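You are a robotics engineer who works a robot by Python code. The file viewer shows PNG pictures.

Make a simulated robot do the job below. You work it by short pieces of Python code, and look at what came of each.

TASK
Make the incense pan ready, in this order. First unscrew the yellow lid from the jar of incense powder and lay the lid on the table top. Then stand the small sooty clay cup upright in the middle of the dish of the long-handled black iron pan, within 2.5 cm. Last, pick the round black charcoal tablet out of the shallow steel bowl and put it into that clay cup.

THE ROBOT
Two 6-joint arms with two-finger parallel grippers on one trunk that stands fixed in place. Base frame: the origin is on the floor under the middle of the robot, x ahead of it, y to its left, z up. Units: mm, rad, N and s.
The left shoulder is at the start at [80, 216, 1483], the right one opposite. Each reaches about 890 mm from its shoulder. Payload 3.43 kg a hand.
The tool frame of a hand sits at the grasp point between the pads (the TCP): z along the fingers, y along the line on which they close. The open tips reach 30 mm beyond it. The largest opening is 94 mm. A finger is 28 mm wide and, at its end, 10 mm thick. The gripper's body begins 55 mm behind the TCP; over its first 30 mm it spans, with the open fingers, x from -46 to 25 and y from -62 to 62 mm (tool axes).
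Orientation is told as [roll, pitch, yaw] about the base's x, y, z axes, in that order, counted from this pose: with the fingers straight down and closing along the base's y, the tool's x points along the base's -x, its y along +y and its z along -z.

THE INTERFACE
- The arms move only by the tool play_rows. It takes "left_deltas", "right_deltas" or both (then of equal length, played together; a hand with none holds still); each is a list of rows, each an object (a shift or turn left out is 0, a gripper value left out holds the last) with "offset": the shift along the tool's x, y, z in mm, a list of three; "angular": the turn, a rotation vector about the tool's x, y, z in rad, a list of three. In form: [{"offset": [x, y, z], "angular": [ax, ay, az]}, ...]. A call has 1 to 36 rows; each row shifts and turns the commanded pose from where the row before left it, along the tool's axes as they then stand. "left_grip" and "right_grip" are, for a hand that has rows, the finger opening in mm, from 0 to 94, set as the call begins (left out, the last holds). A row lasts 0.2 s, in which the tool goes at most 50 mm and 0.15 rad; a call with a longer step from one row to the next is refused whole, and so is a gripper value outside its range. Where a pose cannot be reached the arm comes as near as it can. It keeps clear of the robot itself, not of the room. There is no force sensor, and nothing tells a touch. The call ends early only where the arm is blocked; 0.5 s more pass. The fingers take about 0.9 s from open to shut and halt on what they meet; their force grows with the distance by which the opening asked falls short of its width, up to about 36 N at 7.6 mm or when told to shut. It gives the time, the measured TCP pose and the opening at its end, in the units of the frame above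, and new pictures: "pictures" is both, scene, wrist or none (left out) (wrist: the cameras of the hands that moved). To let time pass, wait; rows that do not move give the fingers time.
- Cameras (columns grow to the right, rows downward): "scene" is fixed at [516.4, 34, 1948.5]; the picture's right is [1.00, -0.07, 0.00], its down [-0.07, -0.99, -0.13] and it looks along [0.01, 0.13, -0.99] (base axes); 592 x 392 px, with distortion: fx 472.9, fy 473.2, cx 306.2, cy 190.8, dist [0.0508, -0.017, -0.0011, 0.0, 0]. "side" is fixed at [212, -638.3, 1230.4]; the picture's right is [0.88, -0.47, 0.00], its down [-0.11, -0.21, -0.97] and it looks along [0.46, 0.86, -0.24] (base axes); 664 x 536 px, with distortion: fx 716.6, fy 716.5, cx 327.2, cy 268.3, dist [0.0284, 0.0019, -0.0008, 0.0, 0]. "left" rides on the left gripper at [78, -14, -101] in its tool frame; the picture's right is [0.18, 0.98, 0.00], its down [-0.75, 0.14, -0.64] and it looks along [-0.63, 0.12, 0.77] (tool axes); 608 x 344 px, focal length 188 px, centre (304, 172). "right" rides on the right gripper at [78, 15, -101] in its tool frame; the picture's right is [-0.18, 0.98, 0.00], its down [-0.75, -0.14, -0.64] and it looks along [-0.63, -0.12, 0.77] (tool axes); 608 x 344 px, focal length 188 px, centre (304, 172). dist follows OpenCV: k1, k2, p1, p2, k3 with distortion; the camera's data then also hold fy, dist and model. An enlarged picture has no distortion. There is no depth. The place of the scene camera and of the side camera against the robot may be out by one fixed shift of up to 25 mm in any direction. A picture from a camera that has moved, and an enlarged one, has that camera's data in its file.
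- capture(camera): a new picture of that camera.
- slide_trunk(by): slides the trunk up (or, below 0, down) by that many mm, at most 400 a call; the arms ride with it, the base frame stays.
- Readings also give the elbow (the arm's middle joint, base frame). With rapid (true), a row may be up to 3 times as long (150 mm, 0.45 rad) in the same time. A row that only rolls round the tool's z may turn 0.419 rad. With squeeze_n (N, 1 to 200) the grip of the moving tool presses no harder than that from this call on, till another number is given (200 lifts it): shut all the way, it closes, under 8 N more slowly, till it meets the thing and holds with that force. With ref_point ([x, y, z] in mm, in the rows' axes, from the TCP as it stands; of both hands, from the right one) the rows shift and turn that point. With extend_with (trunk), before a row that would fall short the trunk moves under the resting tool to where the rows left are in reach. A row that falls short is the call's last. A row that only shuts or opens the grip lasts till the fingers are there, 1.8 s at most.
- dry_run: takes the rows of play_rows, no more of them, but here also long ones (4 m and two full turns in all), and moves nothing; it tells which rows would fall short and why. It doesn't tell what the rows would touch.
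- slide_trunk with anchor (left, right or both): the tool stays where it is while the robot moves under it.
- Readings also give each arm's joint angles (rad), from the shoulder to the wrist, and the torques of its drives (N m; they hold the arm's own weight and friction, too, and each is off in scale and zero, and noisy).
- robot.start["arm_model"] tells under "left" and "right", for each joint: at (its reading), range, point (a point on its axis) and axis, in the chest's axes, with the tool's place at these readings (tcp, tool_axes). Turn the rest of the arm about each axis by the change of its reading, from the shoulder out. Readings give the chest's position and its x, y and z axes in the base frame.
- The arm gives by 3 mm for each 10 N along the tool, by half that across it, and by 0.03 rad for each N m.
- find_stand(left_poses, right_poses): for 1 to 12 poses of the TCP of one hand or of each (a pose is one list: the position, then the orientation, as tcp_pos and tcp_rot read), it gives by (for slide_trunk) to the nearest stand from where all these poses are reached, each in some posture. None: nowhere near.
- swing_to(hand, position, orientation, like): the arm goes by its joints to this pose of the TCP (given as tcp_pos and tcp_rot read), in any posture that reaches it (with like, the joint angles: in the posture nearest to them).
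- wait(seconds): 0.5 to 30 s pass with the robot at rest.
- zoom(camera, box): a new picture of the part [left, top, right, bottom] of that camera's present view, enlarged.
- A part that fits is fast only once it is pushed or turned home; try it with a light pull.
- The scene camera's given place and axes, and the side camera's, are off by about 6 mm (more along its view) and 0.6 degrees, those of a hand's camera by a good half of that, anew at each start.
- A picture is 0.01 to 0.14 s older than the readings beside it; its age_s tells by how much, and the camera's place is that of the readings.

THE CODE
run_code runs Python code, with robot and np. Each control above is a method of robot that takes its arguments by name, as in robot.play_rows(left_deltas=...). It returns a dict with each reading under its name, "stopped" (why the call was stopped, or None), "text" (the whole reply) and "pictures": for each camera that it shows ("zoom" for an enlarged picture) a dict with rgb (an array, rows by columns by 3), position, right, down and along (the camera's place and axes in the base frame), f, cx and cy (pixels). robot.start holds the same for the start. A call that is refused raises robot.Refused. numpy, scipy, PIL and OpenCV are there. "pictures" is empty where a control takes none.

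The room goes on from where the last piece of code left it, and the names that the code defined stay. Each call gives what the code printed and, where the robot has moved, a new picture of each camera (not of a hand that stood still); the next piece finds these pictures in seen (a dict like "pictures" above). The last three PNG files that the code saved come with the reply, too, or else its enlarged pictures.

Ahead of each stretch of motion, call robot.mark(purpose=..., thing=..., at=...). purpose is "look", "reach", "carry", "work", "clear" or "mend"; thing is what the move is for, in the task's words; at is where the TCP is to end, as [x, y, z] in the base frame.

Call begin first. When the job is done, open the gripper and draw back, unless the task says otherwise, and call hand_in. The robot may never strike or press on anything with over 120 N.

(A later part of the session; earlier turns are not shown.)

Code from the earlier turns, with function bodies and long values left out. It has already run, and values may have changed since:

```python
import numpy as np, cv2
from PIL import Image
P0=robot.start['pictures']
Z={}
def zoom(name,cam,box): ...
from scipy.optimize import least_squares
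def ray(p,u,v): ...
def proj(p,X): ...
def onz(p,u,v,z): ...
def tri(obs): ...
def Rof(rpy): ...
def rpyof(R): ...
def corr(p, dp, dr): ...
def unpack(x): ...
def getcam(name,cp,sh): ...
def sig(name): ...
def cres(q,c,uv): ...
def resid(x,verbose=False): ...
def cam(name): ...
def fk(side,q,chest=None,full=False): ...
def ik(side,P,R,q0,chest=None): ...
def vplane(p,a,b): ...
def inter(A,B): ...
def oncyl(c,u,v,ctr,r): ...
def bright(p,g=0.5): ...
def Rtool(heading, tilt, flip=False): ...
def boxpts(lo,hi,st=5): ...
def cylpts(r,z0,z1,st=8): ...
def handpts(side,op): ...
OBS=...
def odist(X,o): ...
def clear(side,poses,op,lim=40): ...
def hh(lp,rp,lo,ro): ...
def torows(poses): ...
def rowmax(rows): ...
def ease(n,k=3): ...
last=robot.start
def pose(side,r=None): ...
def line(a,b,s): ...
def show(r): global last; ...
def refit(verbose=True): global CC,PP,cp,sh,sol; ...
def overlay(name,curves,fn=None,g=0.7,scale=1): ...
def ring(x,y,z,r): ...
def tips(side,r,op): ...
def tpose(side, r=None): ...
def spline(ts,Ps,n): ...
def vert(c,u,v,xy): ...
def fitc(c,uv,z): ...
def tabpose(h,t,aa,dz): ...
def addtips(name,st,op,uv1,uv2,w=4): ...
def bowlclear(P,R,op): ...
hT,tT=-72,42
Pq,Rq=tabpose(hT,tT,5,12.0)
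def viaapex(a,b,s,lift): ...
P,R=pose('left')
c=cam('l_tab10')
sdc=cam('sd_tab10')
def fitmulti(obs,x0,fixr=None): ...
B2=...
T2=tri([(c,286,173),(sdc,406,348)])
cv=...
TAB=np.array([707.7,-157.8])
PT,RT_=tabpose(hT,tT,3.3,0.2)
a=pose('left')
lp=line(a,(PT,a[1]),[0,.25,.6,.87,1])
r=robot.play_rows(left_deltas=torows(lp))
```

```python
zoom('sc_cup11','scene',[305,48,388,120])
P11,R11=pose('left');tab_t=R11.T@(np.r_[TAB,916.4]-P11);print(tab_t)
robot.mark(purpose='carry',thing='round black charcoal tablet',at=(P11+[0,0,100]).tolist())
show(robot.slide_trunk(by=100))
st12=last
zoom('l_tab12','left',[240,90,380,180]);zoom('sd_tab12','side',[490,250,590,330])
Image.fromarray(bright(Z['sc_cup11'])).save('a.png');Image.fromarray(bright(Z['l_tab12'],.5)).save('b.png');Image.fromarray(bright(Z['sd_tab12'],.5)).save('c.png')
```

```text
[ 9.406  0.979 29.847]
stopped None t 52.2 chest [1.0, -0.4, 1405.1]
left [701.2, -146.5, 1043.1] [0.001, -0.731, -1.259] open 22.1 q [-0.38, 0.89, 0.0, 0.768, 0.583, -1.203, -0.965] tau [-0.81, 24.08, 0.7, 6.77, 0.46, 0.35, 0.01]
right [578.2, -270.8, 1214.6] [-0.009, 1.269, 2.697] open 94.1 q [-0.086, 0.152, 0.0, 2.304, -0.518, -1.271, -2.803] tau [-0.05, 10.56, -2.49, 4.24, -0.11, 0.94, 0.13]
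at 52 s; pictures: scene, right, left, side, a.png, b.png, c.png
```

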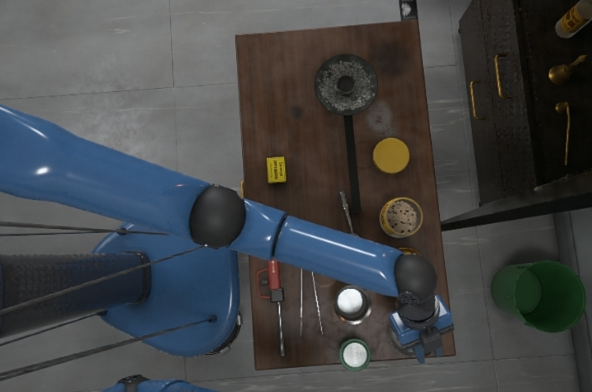

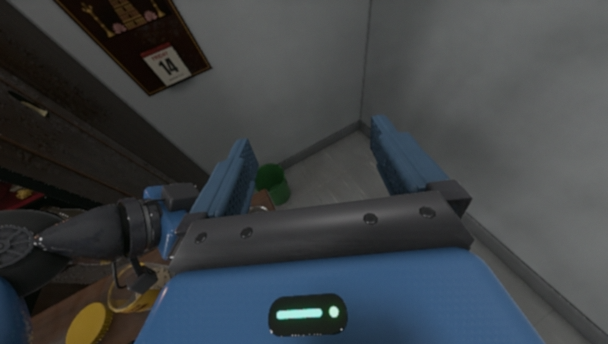

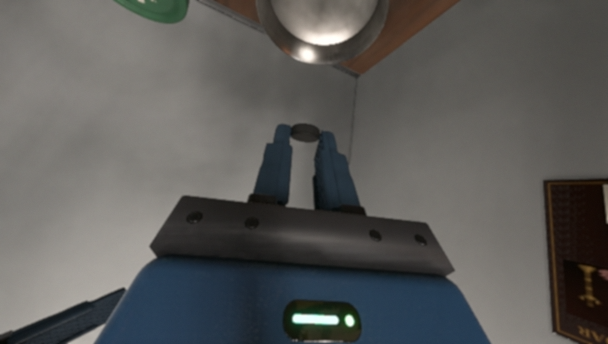

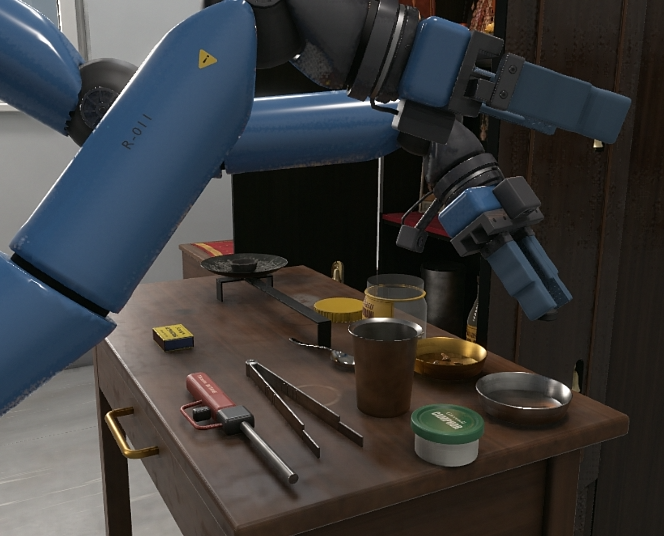

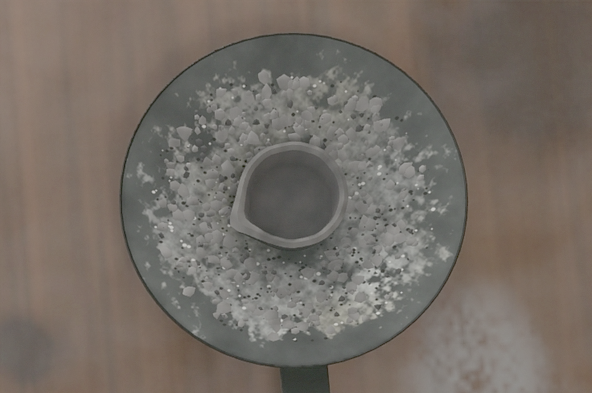

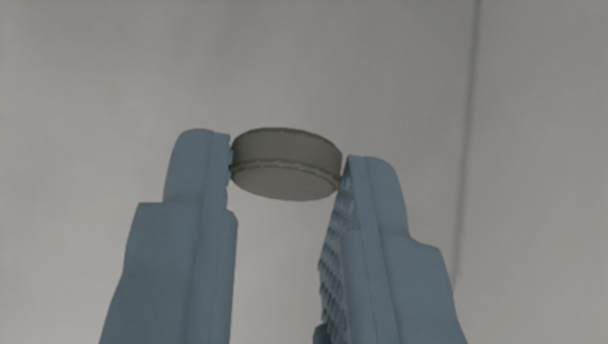

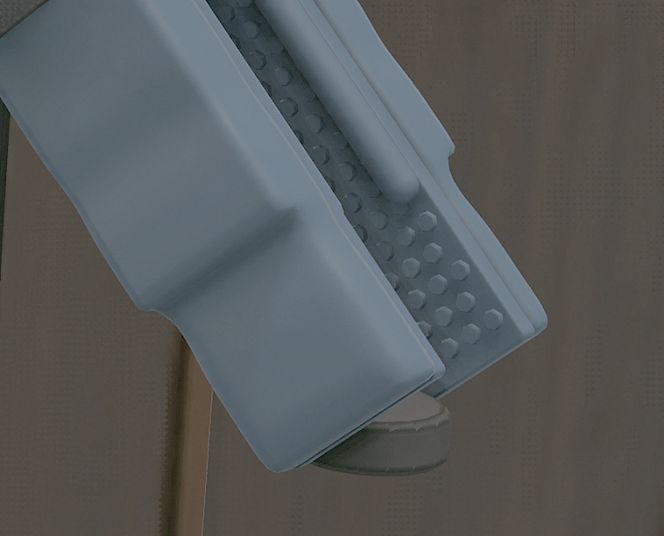

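```python
X,res=tri([(cam('sc_cup11'),293,195),(cam('sd_cup7'),328,247)]);print('cup rim',X,res)
print('cup hand',tri([(cam('l_cup7'),285,208),(cam('sd_cup7'),328,247)]))
print('pan rim',fitc(cam('sc_cup11'),[(120,199),(467,199),(293,33),(293,367)],965),'cup',fitc(cam('sc_cup11'),[(293,141),(347,195),(293,249),(255,157),(331,157),(331,233)],965))
P,R=pose('left')
T,res=tri([(cam('l_tab12'),285,182),(cam('sd_tab12'),380,410)]);print('tab top',T,res,R.T@(T-P),R.T@(T-[0,0,4]-P))
CUP2=X
tab_t=np.array([9.6,0,30.0])
hF=5;RF=Rtool(hF,tT)
PFpre=np.r_[CUP2[:2],CUP2[2]+4+16]-RF@tab_t
a=pose('left');N=22
Pp=spline([0,5,10,15,19,22],[a[0],[685,-70,1062],[640,110,1066],[602,305,1052],PFpre+[0,-7,16],PFpre],N)
s=np.r_[ease(19,3),1,1,1]
lp=[(p,Rtool(hT+(hF-hT)*t,tT)) for p,t in zip(Pp,s)];lp[0]=a
OBS['pan']=('c',608.4,385.2,68,965.5);OBS.pop('cup')
print(PFpre,rowmax(torows(lp)),clear('left',lp,22,60),hh(lp,[pose('right')]*len(lp),22,94))
q=np.array(last['left_joint angles'])
for P_,R_ in lp[::3]:
    q,e=ik('left',P_,R_,q,np.array([0,0,1405.]));J=fk('left',q,np.array([0,0,1405.]),True)[2];print(q.round(2),round(e,1),J[3].round(),J[5].round())
print(robot.dry_run(left_deltas=torows(lp))['text'])
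```

```text
cup rim [608.8 386.7 965.9] [0.3, 0.3]
cup hand (array([608.2, 386. , 965.6]), [0.8, 0.8])
pan rim [608.6 385.7  67.9] cup [608.3 387.2  21.7]
tab top [ 708.4 -159.7 1018.4] [0.2, 0.2] [ 5.492  2.775 28.254] [ 8.162  2.772 31.232]
[ 595.91   385.572 1014.618] (np.float64(44.5), np.float64(0.079)) {'jar': 42.1, 'pan': 17.5, 'handle': 52.3} 121.6
[-0.38  0.89  0.    0.77  0.58 -1.2  -0.97] 0.0 [ 362.  102. 1205.] [ 659.  -16. 1196.]
[-0.36  0.74  0.    1.08  0.49 -1.27 -0.75] 0.0 [ 335.  120. 1163.] [ 632.   10. 1207.]
[-0.3   0.57  0.    1.42  0.38 -1.35 -0.53] 0.0 [ 297.  149. 1121.] [ 589.   61. 1216.]
[-0.14  0.39  0.    1.73  0.32 -1.45 -0.41] 0.0 [ 250.  192. 1084.] [ 538.  151. 1218.]
[ 0.07  0.27  0.    1.9   0.3  -1.5  -0.38] 0.0 [ 213.  225. 1066.] [ 495.  246. 1215.]
[ 0.28  0.22  0.    1.93  0.28 -1.47 -0.35] 0.0 [ 192.  247. 1060.] [ 466.  325. 1204.]
[ 0.37  0.22  0.    1.89  0.21 -1.4  -0.27] 0.0 [ 186.  256. 1059.] [ 459.  361. 1189.]
[ 0.39  0.21  0.    1.83  0.21 -1.34 -0.28] 0.0 [ 182.  258. 1058.] [ 459.  373. 1170.]
every row is in reach
at 52 s; pictures: scene, side
```

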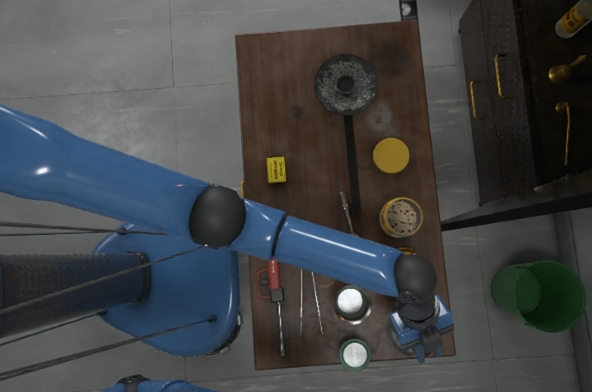

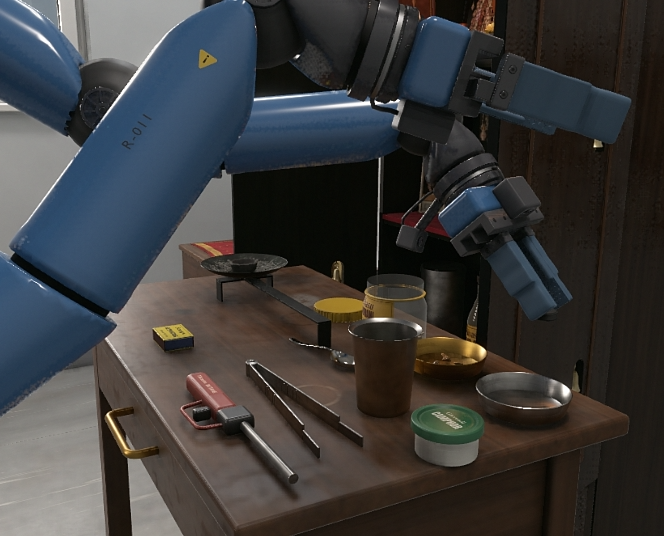

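```python
robot.mark(purpose='carry',thing='round black charcoal tablet',at=(PFpre-[0,0,14]).tolist())
show(robot.play_rows(left_deltas=torows(lp)))
st13=last
zoom('l_13','left',[240,80,380,170]);zoom('sd_13','side',[200,215,290,290])
Image.fromarray(bright(Z['l_13'],.5)).save('a.png');Image.fromarray(bright(Z['sd_13'],.5)).save('b.png')
```

```text
stopped None t 56.9 chest [0.7, -0.1, 1405.1]
left [599.0, 387.6, 1017.9] [0.002, -0.734, 0.086] open 22.1 q [0.394, 0.216, 0.0, 1.824, 0.209, -1.333, -0.283] tau [-1.25, 15.15, -0.05, 6.7, 0.12, 0.9, -0.06]
right [578.2, -268.9, 1213.6] [-0.011, 1.269, 2.695] open 94.1 q [-0.086, 0.152, 0.0, 2.304, -0.518, -1.272, -2.803] tau [1.54, 10.39, -3.57, 3.96, -0.09, 0.98, 0.26]
at 57 s; pictures: scene, left, side, a.png, b.png
```

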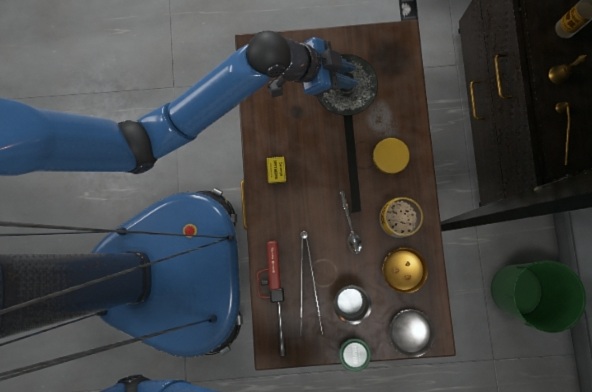

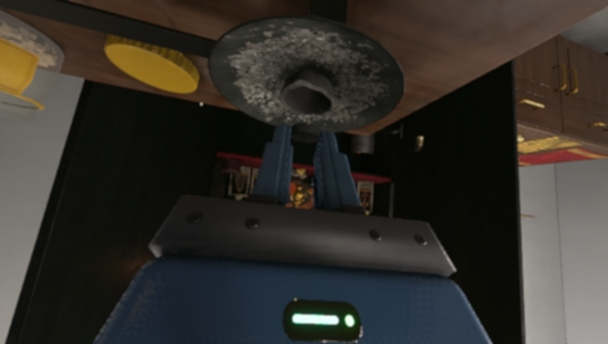

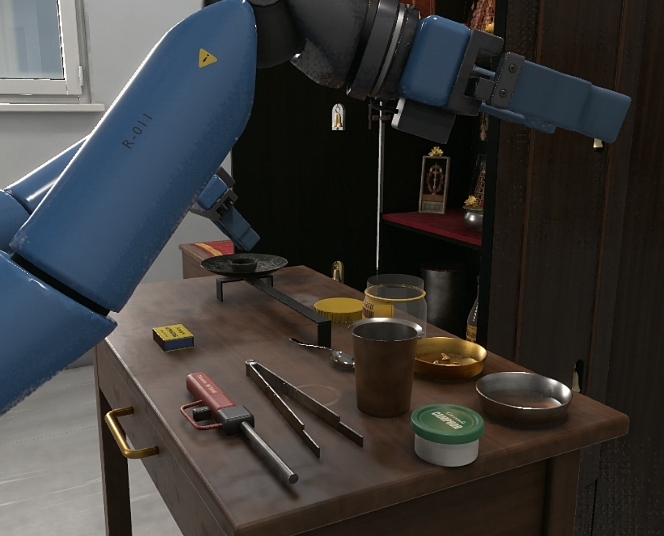

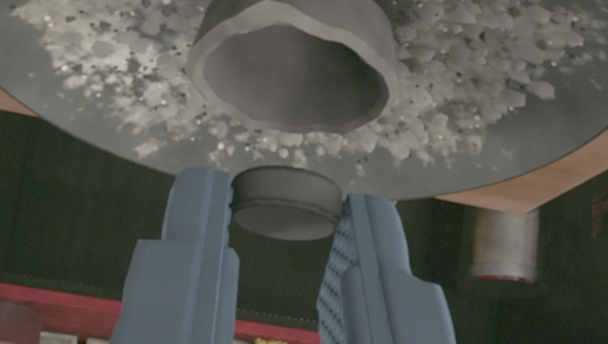

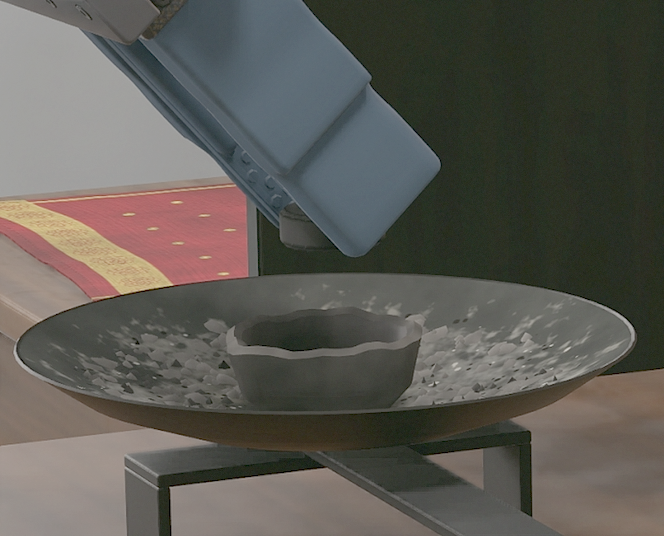

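```python
c=cam('l_13');sdc=cam('sd_13')
C3=tri([(c,293,77),(sdc,323,332)]);T3=tri([(c,285,220),(sdc,330,207)]);print(C3,T3)
P,R=pose('left');print('model tablet',P+R@tab_t,'apex',P+R@[14,0,30])
cv=[(ring(*C3[0],21.5),(0,255,255)),(ring(*T3[0],11),(255,0,0)),(ring(*T3[0][:2],T3[0][2]-8,11),(255,255,0)),(ring(*T3[0][:2],C3[0][2],11),(255,0,255))]+tips('left',last,22.1)
overlay('l_13',cv,'a.png',scale=1.5,g=.5);_=overlay('sd_13',cv,'b.png',scale=1.3,g=.5)
```

```text
(array([607.6, 386.9, 965.5]), [1.2, 1.2]) (array([611.6, 389.7, 993.1]), [0.7, 0.7])
model tablet [611.914 388.774 989.195] apex [608.659 388.493 986.247]
at 57 s; pictures: a.png, b.png
```

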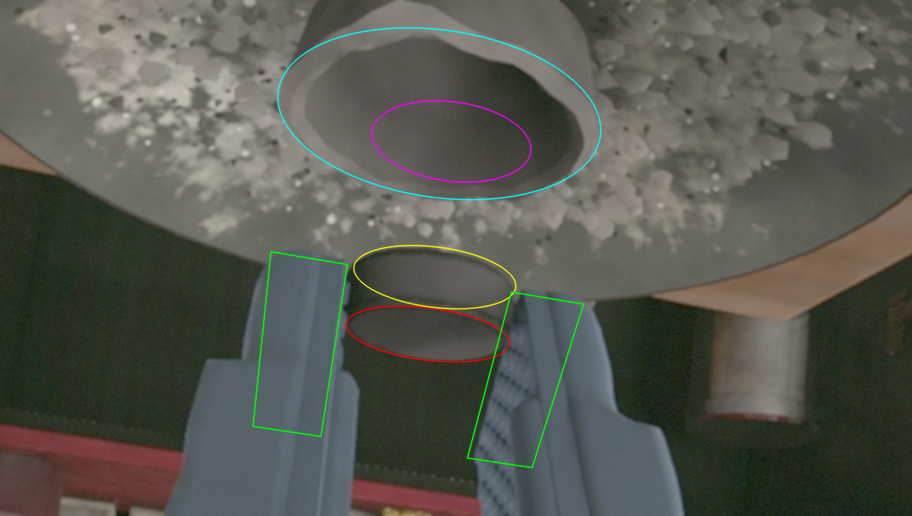

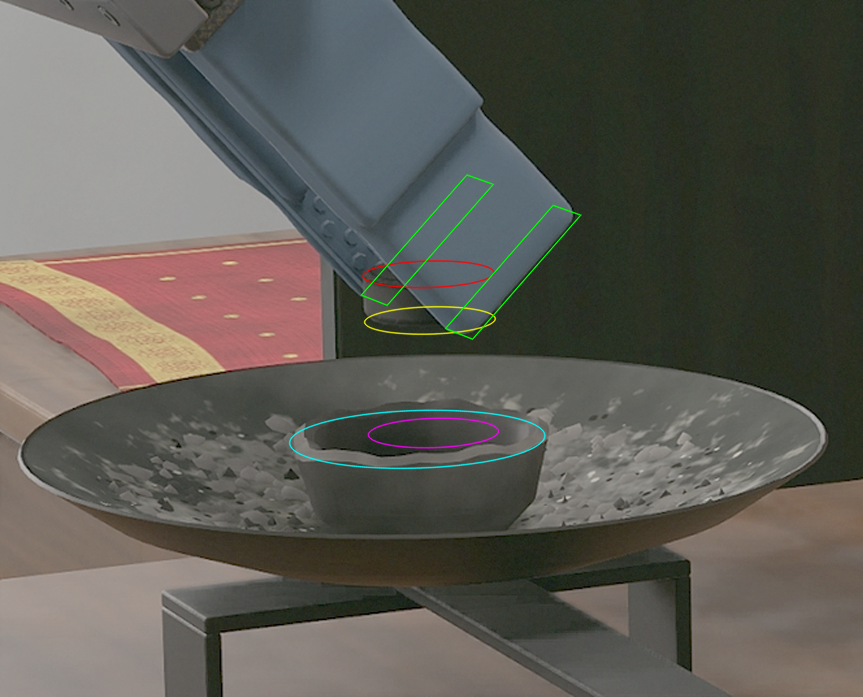

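```python
a=pose('left');PF=a[0]+[-3.7,-2.4,-19]
lp=[(a[0]+np.array([-3.7*u,-2.4*u,-19*w]),a[1]) for u,w in((0,0),(.4,.2),(.85,.52),(1,.8),(1,.95),(1,1))]
robot.mark(purpose='carry',thing='round black charcoal tablet',at=PF.tolist())
show(robot.play_rows(left_deltas=torows(lp)));print(PF)
zoom('l_14','left',[240,90,380,180]);zoom('sd_14','side',[200,215,290,290])
Image.fromarray(bright(Z['l_14'],.5)).save('a.png');Image.fromarray(bright(Z['sd_14'],.5)).save('b.png')
```

```text
stopped None t 58.2 chest [-0.1, -0.1, 1406.3]
left [594.2, 383.6, 998.2] [0.005, -0.734, 0.086] open 22.1 q [0.391, 0.183, 0.0, 1.803, 0.211, -1.279, -0.291] tau [-0.8, 12.4, 0.42, 5.15, 0.21, 0.48, -0.06]
right [577.7, -269.1, 1213.8] [-0.015, 1.268, 2.696] open 94.1 q [-0.086, 0.152, 0.0, 2.304, -0.518, -1.272, -2.803] tau [1.16, 10.1, -2.46, 3.91, -0.2, 0.93, 0.19]
[595.3 385.2 998.9]
at 58 s; pictures: scene, left, side, a.png, b.png
```

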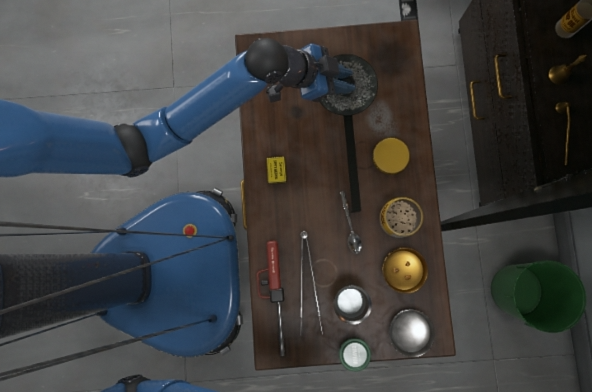

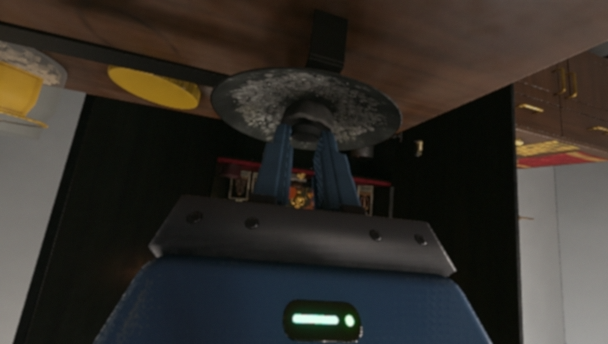

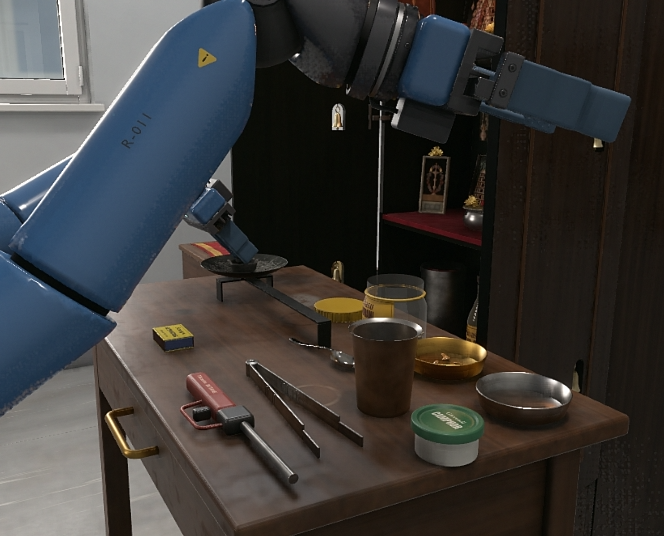

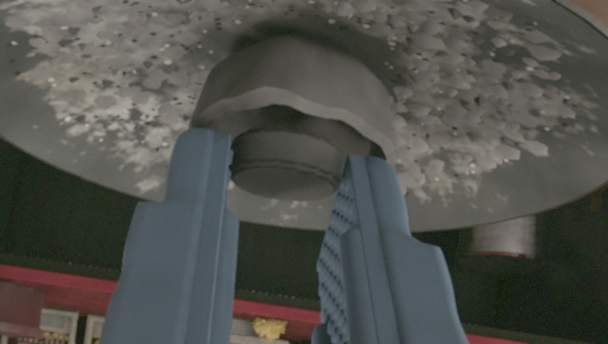

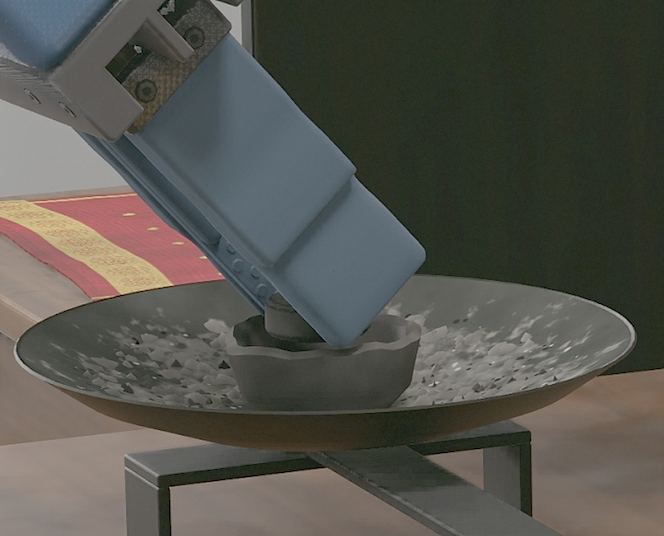

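```python
a=pose('left');up=a[1].T@[0,0,1.]
robot.mark(purpose='clear',thing='round black charcoal tablet',at=(a[0]+[0,0,45]).tolist())
rows=[{'offset':(up*d).tolist()} for d in (0.5,0,0,0,8,17,20)]
show(robot.play_rows(left_deltas=rows,left_grip=30))
zoom('l_15','left',[250,20,370,110]);zoom('sd_15','side',[200,215,290,290])
Image.fromarray(bright(Z['l_15'],.45)).save('a.png');Image.fromarray(bright(Z['sd_15'],.5)).save('b.png')
```

```text
stopped None t 60.5 chest [0.5, -0.8, 1405.9]
left [594.2, 384.4, 1041.9] [0.005, -0.734, 0.086] open 29.8 q [0.393, 0.227, 0.0, 1.89, 0.204, -1.408, -0.265] tau [-0.11, 13.34, 0.73, 6.22, 0.28, 0.99, -0.05]
right [578.4, -268.8, 1213.6] [-0.011, 1.269, 2.698] open 94.1 q [-0.086, 0.152, 0.0, 2.306, -0.518, -1.272, -2.803] tau [0.85, 10.02, -2.87, 5.03, -0.19, 0.96, 0.29]
at 61 s; pictures: scene, left, side, a.png, b.png
```

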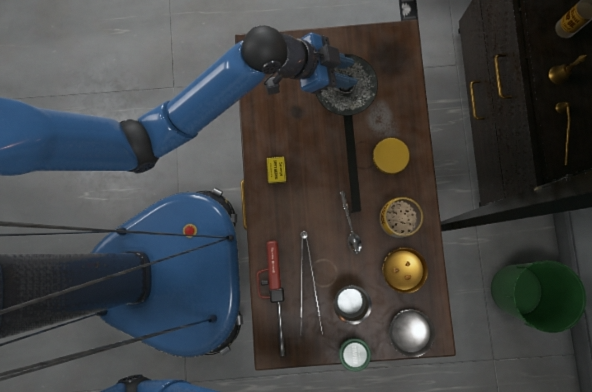

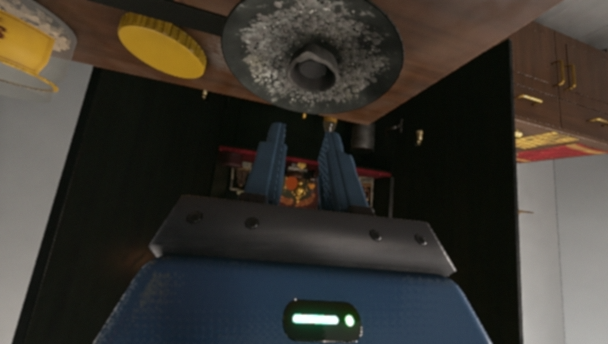

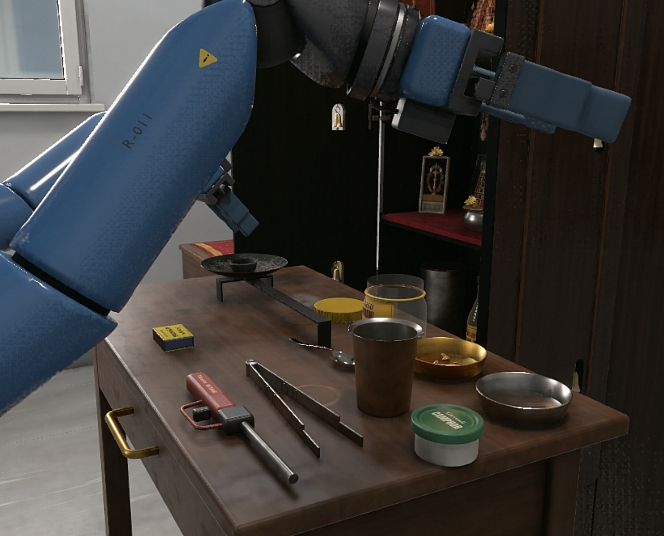

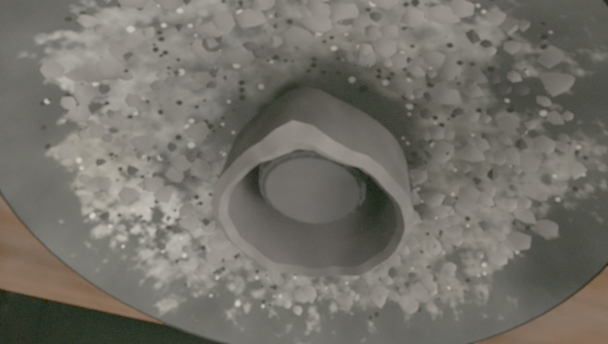

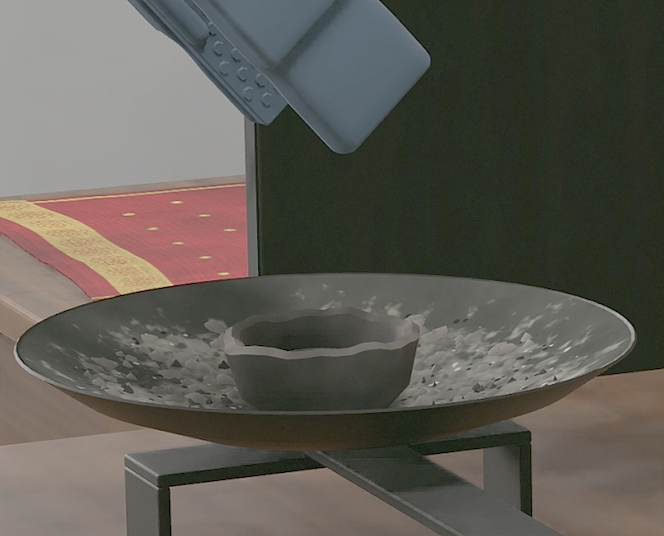

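```python
a=pose('left');PE=a[0]+[-55,0,105]
lp=line(a,(PE,a[1]),ease(6,2))
d=robot.dry_run(left_deltas=torows(lp))['text'];print(d)
robot.mark(purpose='clear',thing='incense pan',at=PE.tolist())
show(robot.play_rows(left_deltas=torows(lp),left_grip=94))
zoom('sc_end','scene',[305,48,388,120]);zoom('sd_end','side',[180,230,440,400])
e=robot.capture(camera='scene')['pictures']['scene']['rgb']
both=np.hstack([P0['scene']['rgb'][10:380,225:465],e[10:380,225:465]])
Image.fromarray(both).resize((960,740),Image.LANCZOS).save('a.png');Image.fromarray(bright(Z['sc_end'],.5)).save('b.png');Image.fromarray(Z['sd_end']['rgb']).save('c.png')
```

```text
every row is in reach
stopped None t 62.2 chest [0.3, -0.8, 1405.9]
left [538.9, 382.7, 1146.4] [0.004, -0.732, 0.084] open 93.8 q [0.447, 0.284, 0.0, 2.211, 0.241, -1.789, -0.222] tau [-0.08, 13.87, 0.14, 4.66, 0.31, 0.8, -0.13]
right [578.2, -268.8, 1213.6] [-0.011, 1.269, 2.696] open 94.1 q [-0.086, 0.152, 0.0, 2.304, -0.518, -1.272, -2.803] tau [0.9, 11.06, -2.63, 4.8, -0.11, 0.95, 0.26]
at 62 s; pictures: scene, left, side, a.png, b.png, c.png
```

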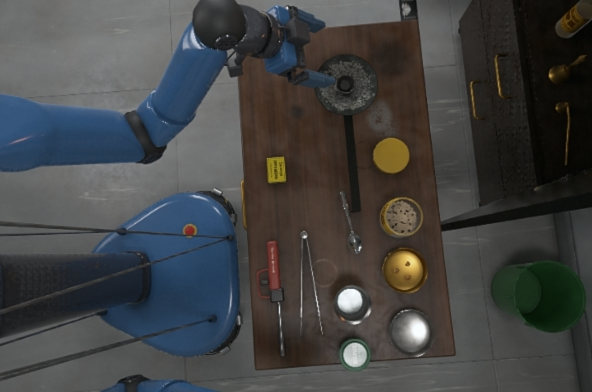

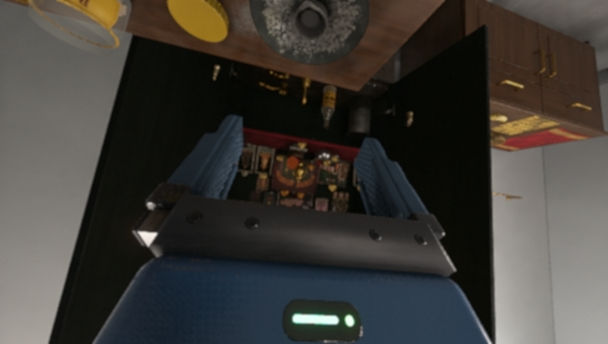

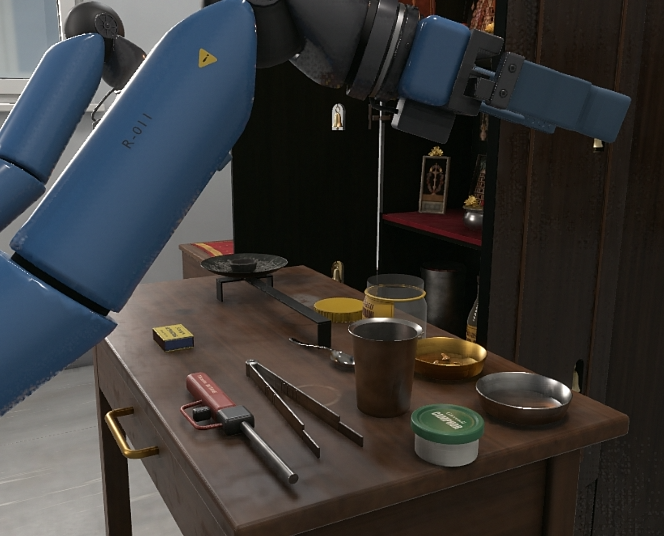

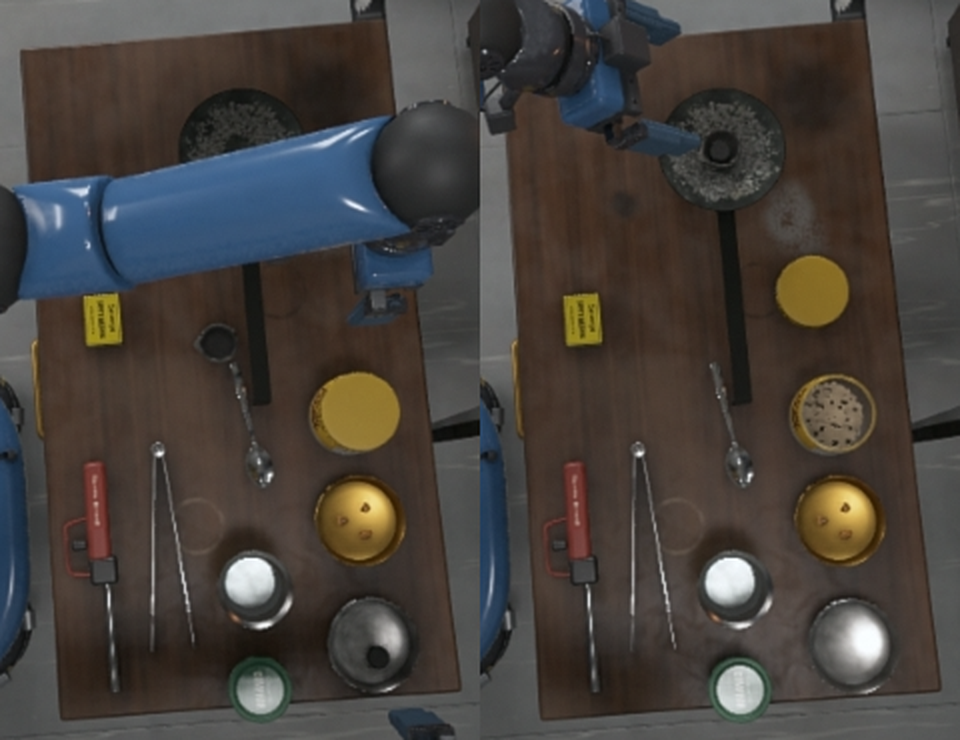

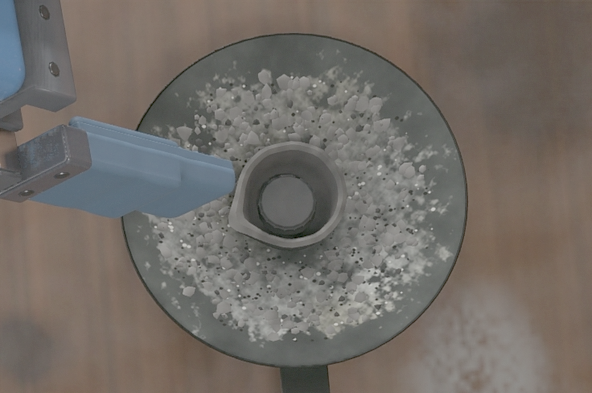

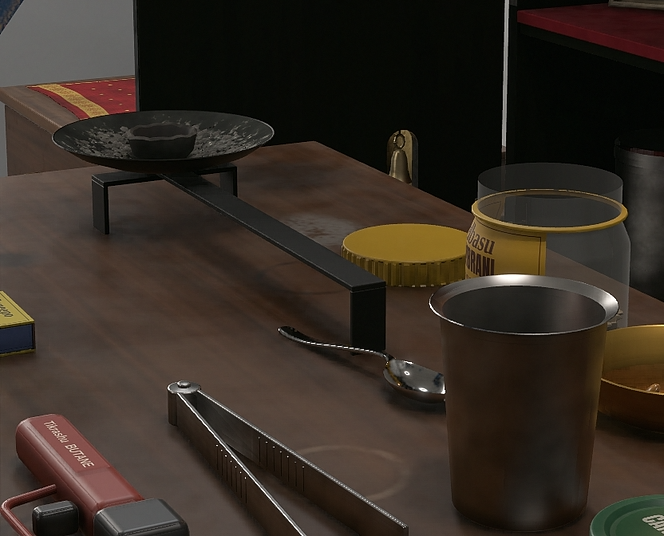

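Request:
hand_in()

```text
Handed in.
```

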